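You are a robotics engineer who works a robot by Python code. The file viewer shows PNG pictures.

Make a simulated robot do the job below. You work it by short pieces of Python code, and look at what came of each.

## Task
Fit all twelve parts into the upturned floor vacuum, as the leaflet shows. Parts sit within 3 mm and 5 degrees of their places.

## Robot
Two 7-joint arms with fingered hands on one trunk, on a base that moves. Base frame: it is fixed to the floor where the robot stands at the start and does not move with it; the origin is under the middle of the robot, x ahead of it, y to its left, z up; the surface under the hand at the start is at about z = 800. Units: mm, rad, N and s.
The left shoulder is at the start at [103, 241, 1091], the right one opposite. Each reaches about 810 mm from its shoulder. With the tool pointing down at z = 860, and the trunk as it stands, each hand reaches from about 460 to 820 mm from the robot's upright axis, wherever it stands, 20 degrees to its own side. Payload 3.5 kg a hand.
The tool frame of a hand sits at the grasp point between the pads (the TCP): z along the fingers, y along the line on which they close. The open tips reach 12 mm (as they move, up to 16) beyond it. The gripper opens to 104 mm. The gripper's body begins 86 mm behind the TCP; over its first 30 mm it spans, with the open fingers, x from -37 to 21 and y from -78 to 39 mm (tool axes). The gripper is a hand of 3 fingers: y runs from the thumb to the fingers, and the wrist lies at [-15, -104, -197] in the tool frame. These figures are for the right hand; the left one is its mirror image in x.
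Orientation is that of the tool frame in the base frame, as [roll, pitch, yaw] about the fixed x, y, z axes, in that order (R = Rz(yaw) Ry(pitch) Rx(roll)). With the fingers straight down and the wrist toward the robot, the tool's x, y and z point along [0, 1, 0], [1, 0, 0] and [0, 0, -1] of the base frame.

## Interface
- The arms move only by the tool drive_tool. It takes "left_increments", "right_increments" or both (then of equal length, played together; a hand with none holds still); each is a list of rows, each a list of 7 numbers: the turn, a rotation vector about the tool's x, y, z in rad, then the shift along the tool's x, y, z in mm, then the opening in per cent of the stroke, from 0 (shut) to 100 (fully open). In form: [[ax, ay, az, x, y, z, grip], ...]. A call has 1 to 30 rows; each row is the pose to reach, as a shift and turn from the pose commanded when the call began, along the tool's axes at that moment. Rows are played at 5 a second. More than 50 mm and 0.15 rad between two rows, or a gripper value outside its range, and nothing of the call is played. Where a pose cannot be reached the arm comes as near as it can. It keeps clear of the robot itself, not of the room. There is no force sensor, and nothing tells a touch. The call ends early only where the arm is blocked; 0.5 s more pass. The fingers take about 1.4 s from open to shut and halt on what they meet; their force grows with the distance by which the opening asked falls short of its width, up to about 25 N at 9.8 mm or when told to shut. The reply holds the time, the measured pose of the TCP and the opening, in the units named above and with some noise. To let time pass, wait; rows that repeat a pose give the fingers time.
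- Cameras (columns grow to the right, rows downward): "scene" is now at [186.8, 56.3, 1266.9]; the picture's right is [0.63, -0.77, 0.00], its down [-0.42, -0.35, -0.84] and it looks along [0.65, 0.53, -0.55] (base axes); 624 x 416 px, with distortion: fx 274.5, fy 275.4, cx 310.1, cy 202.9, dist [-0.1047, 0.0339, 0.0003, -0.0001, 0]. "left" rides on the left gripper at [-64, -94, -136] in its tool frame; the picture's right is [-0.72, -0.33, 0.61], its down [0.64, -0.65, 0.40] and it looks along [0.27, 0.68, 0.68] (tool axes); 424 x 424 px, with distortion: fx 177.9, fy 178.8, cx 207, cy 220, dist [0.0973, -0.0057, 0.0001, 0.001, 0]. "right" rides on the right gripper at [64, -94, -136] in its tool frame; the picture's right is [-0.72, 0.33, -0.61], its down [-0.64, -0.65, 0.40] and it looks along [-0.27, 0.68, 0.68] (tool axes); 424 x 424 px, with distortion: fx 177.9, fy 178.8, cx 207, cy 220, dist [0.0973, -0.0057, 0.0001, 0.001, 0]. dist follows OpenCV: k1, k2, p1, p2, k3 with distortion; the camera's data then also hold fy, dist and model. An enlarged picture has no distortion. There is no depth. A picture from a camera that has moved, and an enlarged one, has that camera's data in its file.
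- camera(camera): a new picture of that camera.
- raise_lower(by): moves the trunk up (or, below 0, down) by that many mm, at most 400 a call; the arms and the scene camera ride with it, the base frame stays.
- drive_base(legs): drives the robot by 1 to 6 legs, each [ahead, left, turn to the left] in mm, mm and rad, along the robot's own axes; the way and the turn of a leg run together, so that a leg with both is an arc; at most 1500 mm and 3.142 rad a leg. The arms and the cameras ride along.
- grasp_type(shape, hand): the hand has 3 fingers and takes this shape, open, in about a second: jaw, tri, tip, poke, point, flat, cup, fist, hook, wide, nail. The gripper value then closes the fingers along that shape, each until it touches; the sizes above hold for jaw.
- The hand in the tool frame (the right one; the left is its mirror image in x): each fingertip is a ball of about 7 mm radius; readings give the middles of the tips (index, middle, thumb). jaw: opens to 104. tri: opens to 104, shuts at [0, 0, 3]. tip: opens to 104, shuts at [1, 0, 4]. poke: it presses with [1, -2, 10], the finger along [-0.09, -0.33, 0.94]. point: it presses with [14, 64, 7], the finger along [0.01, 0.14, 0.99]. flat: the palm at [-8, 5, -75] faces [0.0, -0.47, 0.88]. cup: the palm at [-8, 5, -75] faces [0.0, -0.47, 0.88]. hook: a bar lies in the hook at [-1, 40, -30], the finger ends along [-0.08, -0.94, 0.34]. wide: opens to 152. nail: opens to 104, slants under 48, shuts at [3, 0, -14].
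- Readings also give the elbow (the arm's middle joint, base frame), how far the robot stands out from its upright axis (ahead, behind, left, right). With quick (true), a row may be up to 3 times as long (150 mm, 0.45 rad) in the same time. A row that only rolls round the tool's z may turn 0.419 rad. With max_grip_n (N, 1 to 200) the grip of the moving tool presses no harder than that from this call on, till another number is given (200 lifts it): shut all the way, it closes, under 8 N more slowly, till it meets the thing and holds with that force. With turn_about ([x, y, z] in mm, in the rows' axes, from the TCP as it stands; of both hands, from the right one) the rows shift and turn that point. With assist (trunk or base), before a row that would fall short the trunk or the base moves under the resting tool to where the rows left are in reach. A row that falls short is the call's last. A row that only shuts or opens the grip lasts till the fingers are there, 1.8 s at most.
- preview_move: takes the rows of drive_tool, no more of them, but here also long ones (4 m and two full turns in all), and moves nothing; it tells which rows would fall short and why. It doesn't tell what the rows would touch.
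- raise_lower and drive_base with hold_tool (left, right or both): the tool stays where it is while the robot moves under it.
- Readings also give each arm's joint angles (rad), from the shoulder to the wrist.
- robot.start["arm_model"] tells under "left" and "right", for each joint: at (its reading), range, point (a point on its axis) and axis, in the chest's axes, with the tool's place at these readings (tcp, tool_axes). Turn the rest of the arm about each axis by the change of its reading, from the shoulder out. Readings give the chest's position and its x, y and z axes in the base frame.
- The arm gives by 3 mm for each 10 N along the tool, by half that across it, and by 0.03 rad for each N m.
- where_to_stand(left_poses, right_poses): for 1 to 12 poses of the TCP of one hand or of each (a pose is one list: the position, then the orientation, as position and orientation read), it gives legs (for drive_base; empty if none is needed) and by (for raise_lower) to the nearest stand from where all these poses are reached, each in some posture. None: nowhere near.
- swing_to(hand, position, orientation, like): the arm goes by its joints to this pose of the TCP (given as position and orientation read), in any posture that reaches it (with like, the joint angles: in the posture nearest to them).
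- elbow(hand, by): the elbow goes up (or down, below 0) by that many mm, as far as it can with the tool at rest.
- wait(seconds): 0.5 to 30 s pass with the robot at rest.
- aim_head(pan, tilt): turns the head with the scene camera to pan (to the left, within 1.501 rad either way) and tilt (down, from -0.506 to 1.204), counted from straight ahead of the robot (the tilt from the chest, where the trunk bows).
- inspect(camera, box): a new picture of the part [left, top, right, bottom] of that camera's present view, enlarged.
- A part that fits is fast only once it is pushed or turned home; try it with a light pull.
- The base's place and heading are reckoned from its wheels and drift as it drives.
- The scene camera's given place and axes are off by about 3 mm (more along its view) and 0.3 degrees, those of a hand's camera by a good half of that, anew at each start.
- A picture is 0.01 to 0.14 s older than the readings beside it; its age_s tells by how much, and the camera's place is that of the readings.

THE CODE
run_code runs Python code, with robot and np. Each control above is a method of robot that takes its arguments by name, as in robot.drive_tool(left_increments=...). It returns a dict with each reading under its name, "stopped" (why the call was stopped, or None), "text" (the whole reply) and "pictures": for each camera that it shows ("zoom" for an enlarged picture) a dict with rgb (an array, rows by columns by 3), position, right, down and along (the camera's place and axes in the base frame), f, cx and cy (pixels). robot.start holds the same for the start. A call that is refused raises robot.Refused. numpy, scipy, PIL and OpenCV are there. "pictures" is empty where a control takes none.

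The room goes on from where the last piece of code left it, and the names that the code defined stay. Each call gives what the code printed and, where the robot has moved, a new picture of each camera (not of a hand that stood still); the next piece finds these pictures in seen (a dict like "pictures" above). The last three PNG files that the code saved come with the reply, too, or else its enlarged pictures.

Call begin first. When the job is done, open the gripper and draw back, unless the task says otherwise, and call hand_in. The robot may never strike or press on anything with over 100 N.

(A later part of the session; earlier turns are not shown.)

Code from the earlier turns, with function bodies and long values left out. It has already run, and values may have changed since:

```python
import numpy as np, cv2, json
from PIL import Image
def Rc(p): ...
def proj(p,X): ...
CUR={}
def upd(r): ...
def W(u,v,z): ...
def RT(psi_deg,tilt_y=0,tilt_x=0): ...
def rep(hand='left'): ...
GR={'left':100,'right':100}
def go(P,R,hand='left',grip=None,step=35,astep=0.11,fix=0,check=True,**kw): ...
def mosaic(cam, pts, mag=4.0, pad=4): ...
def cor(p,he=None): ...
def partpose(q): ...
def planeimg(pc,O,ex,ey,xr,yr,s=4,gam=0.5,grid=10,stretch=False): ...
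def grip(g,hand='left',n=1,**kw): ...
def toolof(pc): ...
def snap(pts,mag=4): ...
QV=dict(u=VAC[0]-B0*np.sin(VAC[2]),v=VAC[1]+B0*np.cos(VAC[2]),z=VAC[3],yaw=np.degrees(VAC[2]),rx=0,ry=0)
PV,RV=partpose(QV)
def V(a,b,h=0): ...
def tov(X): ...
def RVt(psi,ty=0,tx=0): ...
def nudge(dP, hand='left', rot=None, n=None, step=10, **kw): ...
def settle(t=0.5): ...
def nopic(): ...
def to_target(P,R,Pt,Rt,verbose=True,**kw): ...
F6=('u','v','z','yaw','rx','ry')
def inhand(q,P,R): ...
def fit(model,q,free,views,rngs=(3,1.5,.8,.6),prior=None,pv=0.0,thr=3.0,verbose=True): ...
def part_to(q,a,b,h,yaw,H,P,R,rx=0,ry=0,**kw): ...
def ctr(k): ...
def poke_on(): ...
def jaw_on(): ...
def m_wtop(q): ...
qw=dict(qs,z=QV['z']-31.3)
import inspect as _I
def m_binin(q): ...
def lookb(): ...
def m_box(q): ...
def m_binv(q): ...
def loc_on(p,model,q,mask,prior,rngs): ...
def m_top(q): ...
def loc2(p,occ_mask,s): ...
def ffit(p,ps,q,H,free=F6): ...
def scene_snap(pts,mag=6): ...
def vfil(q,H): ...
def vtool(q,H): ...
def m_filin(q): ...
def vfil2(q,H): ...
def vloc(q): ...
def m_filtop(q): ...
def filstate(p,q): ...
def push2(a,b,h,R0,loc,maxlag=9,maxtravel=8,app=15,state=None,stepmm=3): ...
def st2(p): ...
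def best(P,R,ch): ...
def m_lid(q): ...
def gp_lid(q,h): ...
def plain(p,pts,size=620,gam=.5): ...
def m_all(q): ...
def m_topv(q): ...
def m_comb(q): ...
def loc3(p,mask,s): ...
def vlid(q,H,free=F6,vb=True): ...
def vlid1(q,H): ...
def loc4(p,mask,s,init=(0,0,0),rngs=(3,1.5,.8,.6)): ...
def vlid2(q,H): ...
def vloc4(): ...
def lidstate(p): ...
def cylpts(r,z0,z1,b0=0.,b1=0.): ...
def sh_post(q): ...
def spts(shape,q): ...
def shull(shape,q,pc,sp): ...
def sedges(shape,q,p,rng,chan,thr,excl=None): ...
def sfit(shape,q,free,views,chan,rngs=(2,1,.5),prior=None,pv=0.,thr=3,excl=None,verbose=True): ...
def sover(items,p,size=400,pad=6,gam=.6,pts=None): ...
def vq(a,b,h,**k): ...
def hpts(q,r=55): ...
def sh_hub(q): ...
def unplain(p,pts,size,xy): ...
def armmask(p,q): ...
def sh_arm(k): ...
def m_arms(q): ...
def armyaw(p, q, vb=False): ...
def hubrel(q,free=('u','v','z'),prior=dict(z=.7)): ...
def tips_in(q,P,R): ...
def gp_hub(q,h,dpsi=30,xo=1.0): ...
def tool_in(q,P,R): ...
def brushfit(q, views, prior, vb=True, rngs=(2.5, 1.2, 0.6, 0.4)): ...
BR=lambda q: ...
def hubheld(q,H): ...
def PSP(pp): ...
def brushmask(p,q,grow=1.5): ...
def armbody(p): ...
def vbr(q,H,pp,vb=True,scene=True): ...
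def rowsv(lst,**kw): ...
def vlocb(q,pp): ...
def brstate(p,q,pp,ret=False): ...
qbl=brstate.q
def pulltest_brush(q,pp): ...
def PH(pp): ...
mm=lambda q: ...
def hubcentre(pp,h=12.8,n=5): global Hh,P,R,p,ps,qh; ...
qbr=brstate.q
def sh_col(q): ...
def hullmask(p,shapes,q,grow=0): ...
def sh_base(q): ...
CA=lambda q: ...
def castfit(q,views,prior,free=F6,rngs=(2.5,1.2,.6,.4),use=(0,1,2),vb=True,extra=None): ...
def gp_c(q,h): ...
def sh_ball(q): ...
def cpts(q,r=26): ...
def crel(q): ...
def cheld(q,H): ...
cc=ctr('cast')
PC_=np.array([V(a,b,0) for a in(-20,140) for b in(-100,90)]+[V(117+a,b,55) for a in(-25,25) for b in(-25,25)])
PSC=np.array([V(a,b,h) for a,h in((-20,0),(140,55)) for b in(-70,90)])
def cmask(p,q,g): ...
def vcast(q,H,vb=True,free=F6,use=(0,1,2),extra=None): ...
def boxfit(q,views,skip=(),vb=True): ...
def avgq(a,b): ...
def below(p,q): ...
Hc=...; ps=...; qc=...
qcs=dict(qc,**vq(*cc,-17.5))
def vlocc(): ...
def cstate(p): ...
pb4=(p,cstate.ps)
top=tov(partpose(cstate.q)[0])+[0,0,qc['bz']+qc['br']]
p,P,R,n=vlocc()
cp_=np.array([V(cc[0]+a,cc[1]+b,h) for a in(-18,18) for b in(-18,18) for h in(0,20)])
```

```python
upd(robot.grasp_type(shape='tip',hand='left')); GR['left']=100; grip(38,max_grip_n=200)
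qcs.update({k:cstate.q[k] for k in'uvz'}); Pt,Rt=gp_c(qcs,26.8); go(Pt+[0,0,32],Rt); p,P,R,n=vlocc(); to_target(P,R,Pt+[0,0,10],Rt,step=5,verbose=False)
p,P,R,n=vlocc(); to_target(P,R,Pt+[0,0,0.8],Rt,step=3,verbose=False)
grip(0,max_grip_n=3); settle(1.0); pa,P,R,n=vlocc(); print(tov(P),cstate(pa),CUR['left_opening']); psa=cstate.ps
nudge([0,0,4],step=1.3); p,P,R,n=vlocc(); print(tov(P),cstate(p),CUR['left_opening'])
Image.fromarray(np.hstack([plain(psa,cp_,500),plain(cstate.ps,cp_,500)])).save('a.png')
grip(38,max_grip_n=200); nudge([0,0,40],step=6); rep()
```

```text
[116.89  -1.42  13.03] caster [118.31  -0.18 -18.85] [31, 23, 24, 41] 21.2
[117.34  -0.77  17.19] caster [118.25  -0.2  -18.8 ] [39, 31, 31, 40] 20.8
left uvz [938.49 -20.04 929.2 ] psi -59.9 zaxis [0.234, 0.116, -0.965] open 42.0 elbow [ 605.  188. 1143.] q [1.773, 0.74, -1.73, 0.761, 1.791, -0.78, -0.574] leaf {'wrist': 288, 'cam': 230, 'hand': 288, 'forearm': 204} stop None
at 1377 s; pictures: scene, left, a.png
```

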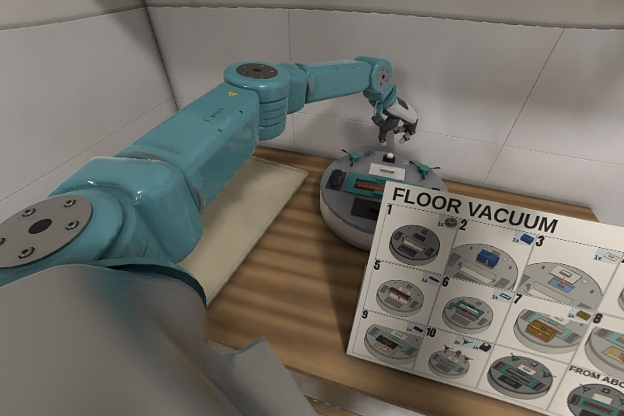

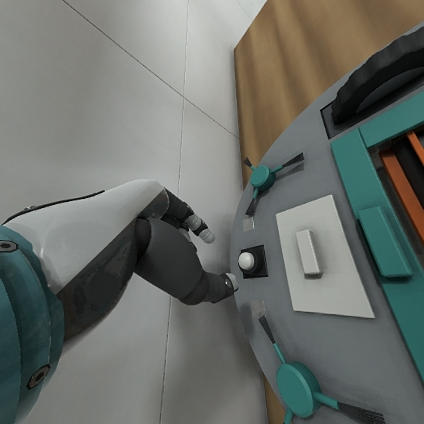

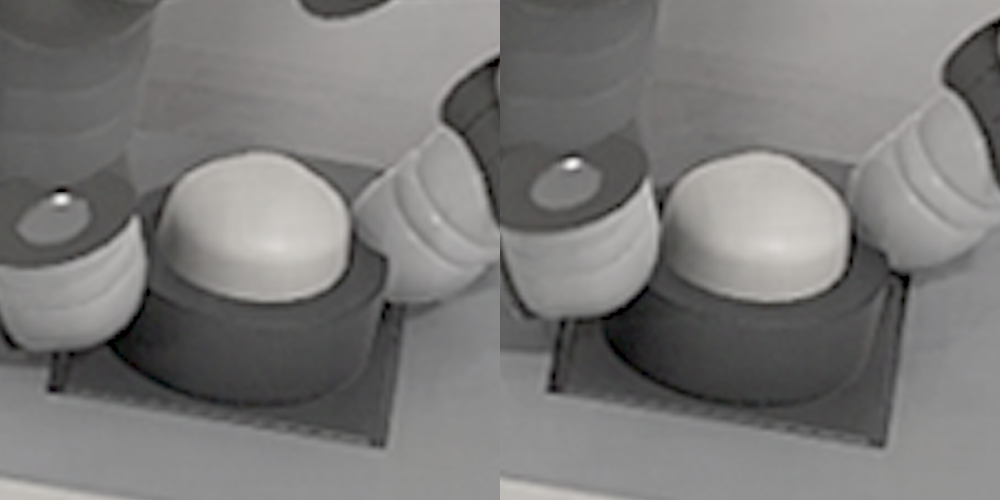

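```python
go(V(40,40,130),RVt(-45,5)); go(V(30,110,170),RVt(-30,0)); rep(); settle()
PA=np.array([V(a,b,0) for a in(-165,165) for b in(-165,165)])
p=snap(PA,4); p['pc']=cor(p); print(loc4(p,p['hmask']|brushmask(p,qbl)|brushmask(p,qbr),1.5,(.3,.2,.3)))
im=planeimg(dict(p['pc'],rgb=p['rgb']),V(0,0,2),-RV[:,1],RV[:,0],(-170,170),(-170,170),s=3,gam=.7,grid=0); Image.fromarray(im).save('a.png')
pr=mosaic('right',PA,4); pr['pc']=cor(pr); Image.fromarray(plain(pr,PA,800,.8)).save('b.png')
```

```text
left uvz [ 851.06   90.86 1043.6 ] psi -29.6 zaxis [-0.001, -0.005, -1.0] open 42.0 elbow [ 556.  334. 1191.] q [2.143, 1.227, -1.785, 1.442, 1.497, -1.122, 0.314] leaf {'wrist': 311, 'cam': 220, 'hand': 279, 'forearm': 303} stop None
(array([ 1.5,  0.2, -1.3]), 841, np.float64(0.21))
at 1380 s; pictures: scene, left, a.png, b.png
```

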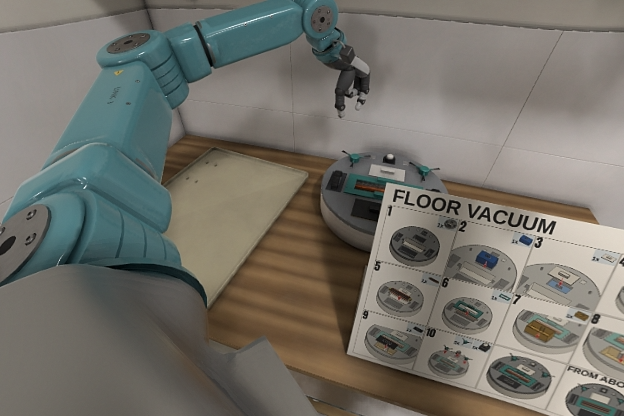

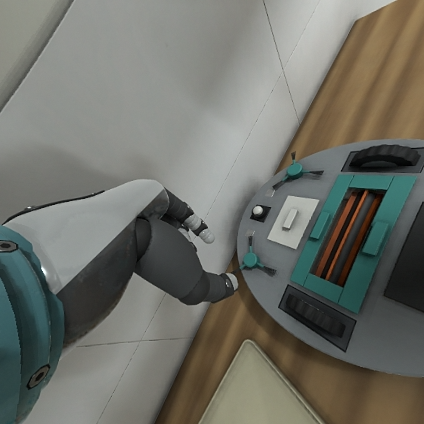

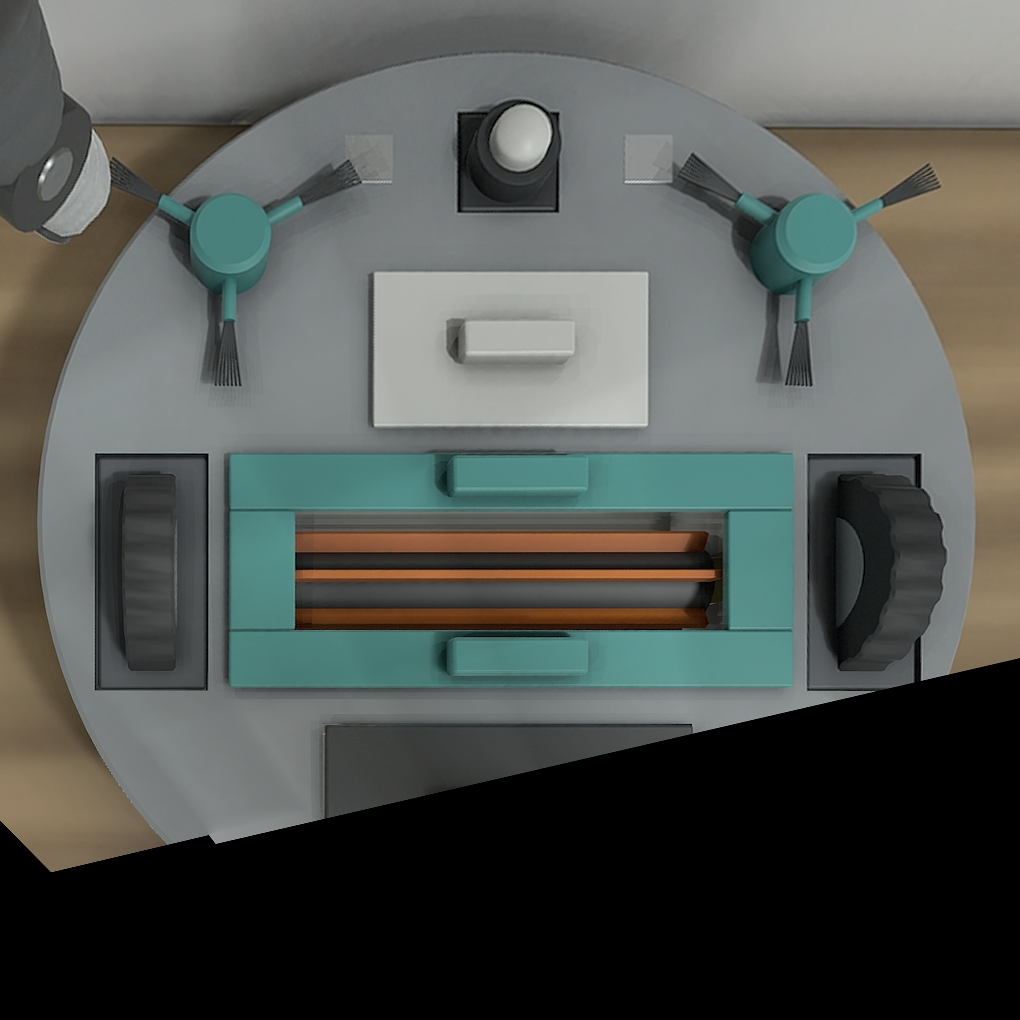

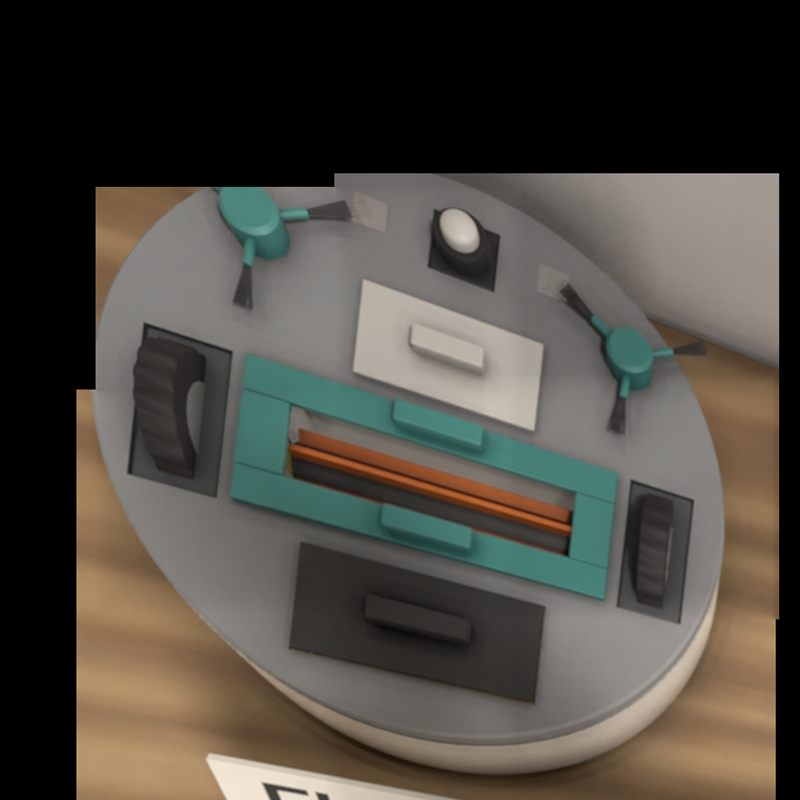

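```python
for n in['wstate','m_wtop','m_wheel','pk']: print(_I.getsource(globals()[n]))
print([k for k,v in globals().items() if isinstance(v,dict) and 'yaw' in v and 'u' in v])
for k,v in list(globals().items()):
    if isinstance(v,dict) and 'yaw' in v and 'u' in v and k.startswith('qw'): print(k,tov(partpose(v)[0]),{a:(round(b,1) if isinstance(b,float) else b) for a,b in v.items()})
nopic()
```

```text
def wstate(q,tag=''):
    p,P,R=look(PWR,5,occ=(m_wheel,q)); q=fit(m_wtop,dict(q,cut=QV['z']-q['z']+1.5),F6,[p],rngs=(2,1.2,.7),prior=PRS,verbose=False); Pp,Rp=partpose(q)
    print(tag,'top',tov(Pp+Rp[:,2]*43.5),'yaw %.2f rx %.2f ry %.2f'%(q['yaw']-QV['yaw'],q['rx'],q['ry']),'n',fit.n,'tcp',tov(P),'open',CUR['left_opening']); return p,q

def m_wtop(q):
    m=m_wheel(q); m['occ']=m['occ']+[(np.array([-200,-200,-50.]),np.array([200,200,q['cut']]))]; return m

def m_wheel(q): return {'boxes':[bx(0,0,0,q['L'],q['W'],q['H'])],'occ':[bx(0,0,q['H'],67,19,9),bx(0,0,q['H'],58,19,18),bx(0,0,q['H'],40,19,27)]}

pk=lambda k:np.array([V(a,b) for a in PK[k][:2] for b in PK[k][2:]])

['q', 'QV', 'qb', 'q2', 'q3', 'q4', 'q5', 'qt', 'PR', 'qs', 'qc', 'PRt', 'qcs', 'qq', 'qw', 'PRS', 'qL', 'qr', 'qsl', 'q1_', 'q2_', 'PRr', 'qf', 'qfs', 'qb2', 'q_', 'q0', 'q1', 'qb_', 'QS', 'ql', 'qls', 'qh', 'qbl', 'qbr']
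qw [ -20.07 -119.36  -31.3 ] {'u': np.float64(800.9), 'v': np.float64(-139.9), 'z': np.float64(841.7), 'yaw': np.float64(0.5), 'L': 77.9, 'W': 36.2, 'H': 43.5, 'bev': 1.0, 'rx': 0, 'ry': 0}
at 1380 s; pictures: n.png
```

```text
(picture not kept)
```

```python
ims=[]
for k,pose_ in(('wl',(V(10,150,75),RVt(-20))),('wr',(V(20,-75,85),RVt(-30)))):
    go(*pose_); rep(); settle(); c=ctr(k)
    p=snap(np.array([V(c[0]+a,np.clip(c[1]+b,-145,145),0) for a in(-55,90) for b in(-90,90)]),5); p['pc']=cor(p); loc4(p,p['hmask']|brushmask(p,qbl)|brushmask(p,qbr),1.5,(.3,.2,.3))
    im=planeimg(dict(p['pc'],rgb=p['rgb']),V(c[0],c[1],0),-RV[:,1],RV[:,0],(-24,24),(-45,45),s=10,gam=.5,grid=0); ims.append(im)
    q=dict(qw,**vq(c[0],c[1],-43.5)); p['avoid']=None
    q=fit(m_wtop,dict(q,cut=42,inner=True),F6,[p],rngs=(.7,.5),prior=dict(u=.5,v=.5,z=1,yaw=.5,rx=.3,ry=.3),thr=2,verbose=False); Pp,Rp=partpose(q); print(k,np.round(c,2),'top',tov(Pp+Rp[:,2]*43.5),'yaw %.2f'%(q['yaw']-QV['yaw']),fit.n)
Image.fromarray(np.hstack(ims)).save('a.png')
```

```text
left uvz [827.54 128.06 947.  ] psi -19.6 zaxis [-0.001, 0.004, -1.0] open 42.0 elbow [ 534.  373. 1159.] q [1.983, 1.395, -1.847, 1.679, 1.232, -0.979, 0.648] leaf {'wrist': 259, 'cam': 180, 'hand': 255, 'forearm': 259} stop None
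wl [-20.05 119.35] top [-20.32 119.37  -0.2 ] yaw 0.02 99
left uvz [839.37 -95.08 960.1 ] psi -29.4 zaxis [-0.006, 0.005, -1.0] open 42.0 elbow [ 601.  202. 1183.] q [1.969, 0.773, -1.878, 1.302, 1.354, -0.948, 0.723] leaf {'wrist': 202, 'cam': 150, 'hand': 201, 'forearm': 174} stop None
wr [ -20.07 -119.36] top [ -20.47 -119.05   -0.51] yaw 0.09 109
at 1384 s; pictures: scene, left, a.png
```

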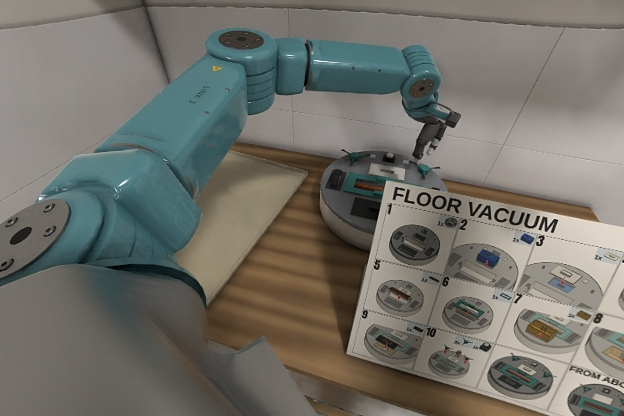

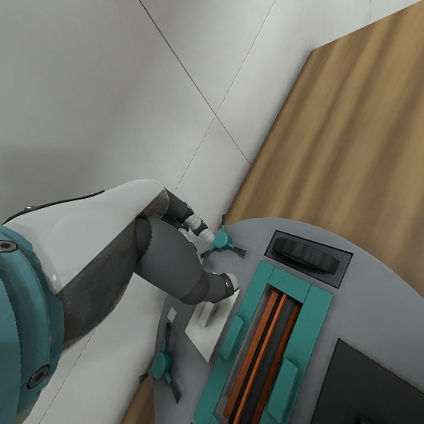

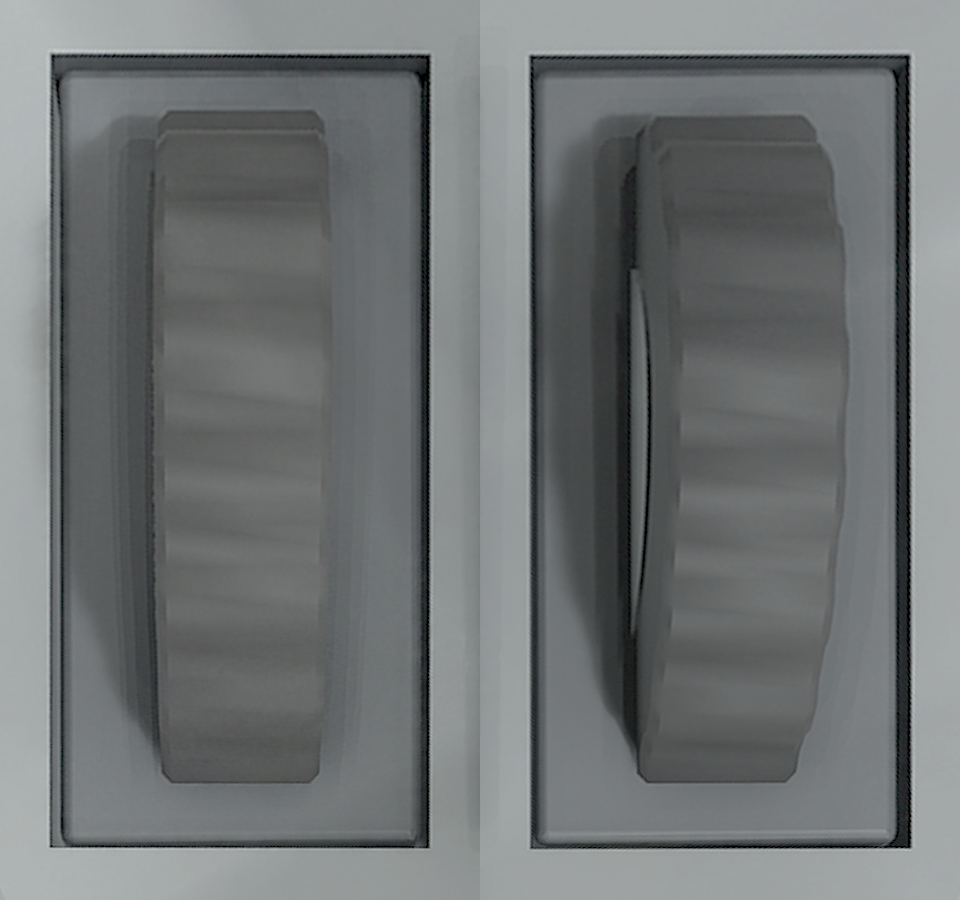

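```python
go(V(0,60,130),RVt(-35)); go(W(700,300,1020),RT(-30)); jaw_on(); grip(100,max_grip_n=200); go(W(640,380,1030),RT(-30)); rep()
upd(robot.aim_head(pan=0.7,tilt=0.75)); upd(robot.wait(seconds=2))
r=robot.camera(camera='scene'); Image.fromarray(r['pictures']['scene']['rgb']).resize((1248,832),Image.LANCZOS).save('a.png')
print(CUR['left_opening'],CUR['right_opening'])
```

```text
left uvz [ 638.05  378.49 1027.5 ] psi -30.0 zaxis [-0.001, -0.004, -1.0] open 96.9 elbow [ 328.  461. 1061.] q [2.285, 2.234, -1.426, 1.92, 1.621, -1.585, -0.253] leaf {'wrist': 486, 'cam': 401, 'hand': 398, 'forearm': 484} stop None
96.9 103.6
at 1393 s; pictures: scene, left, a.png
```

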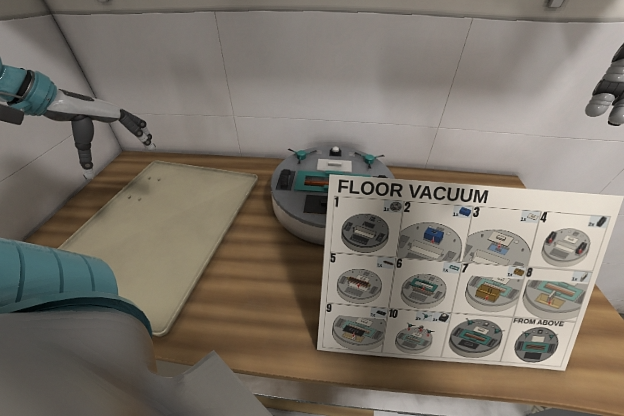

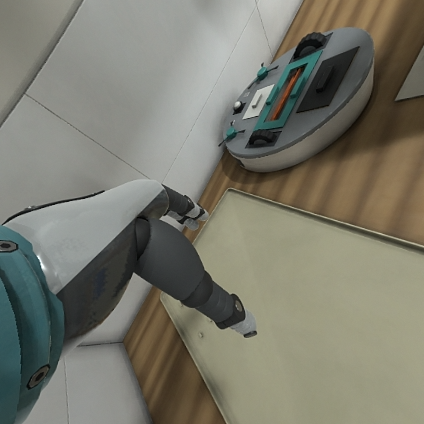

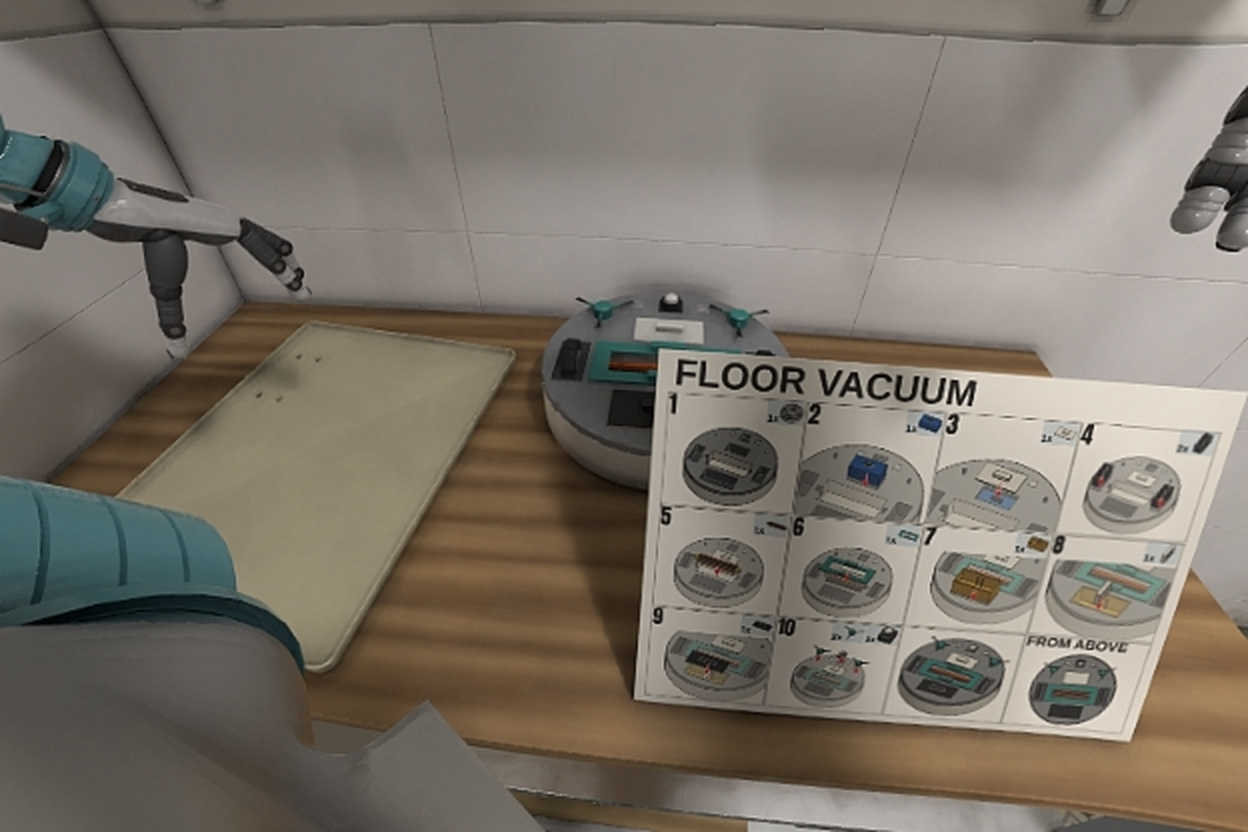

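```python
p=robot.inspect(camera='scene',box=[105,165,180,215])['pictures']['zoom']; Image.fromarray(p['rgb']).save('a.png')
```

```text
at 1395 s; pictures: a.png
```

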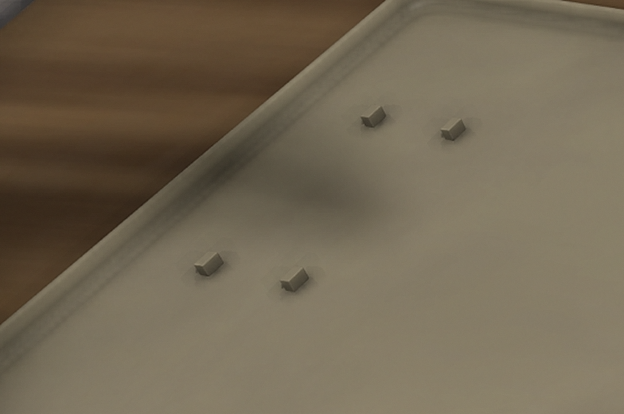

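Request:
hand_in()

```text
Handed in.
```

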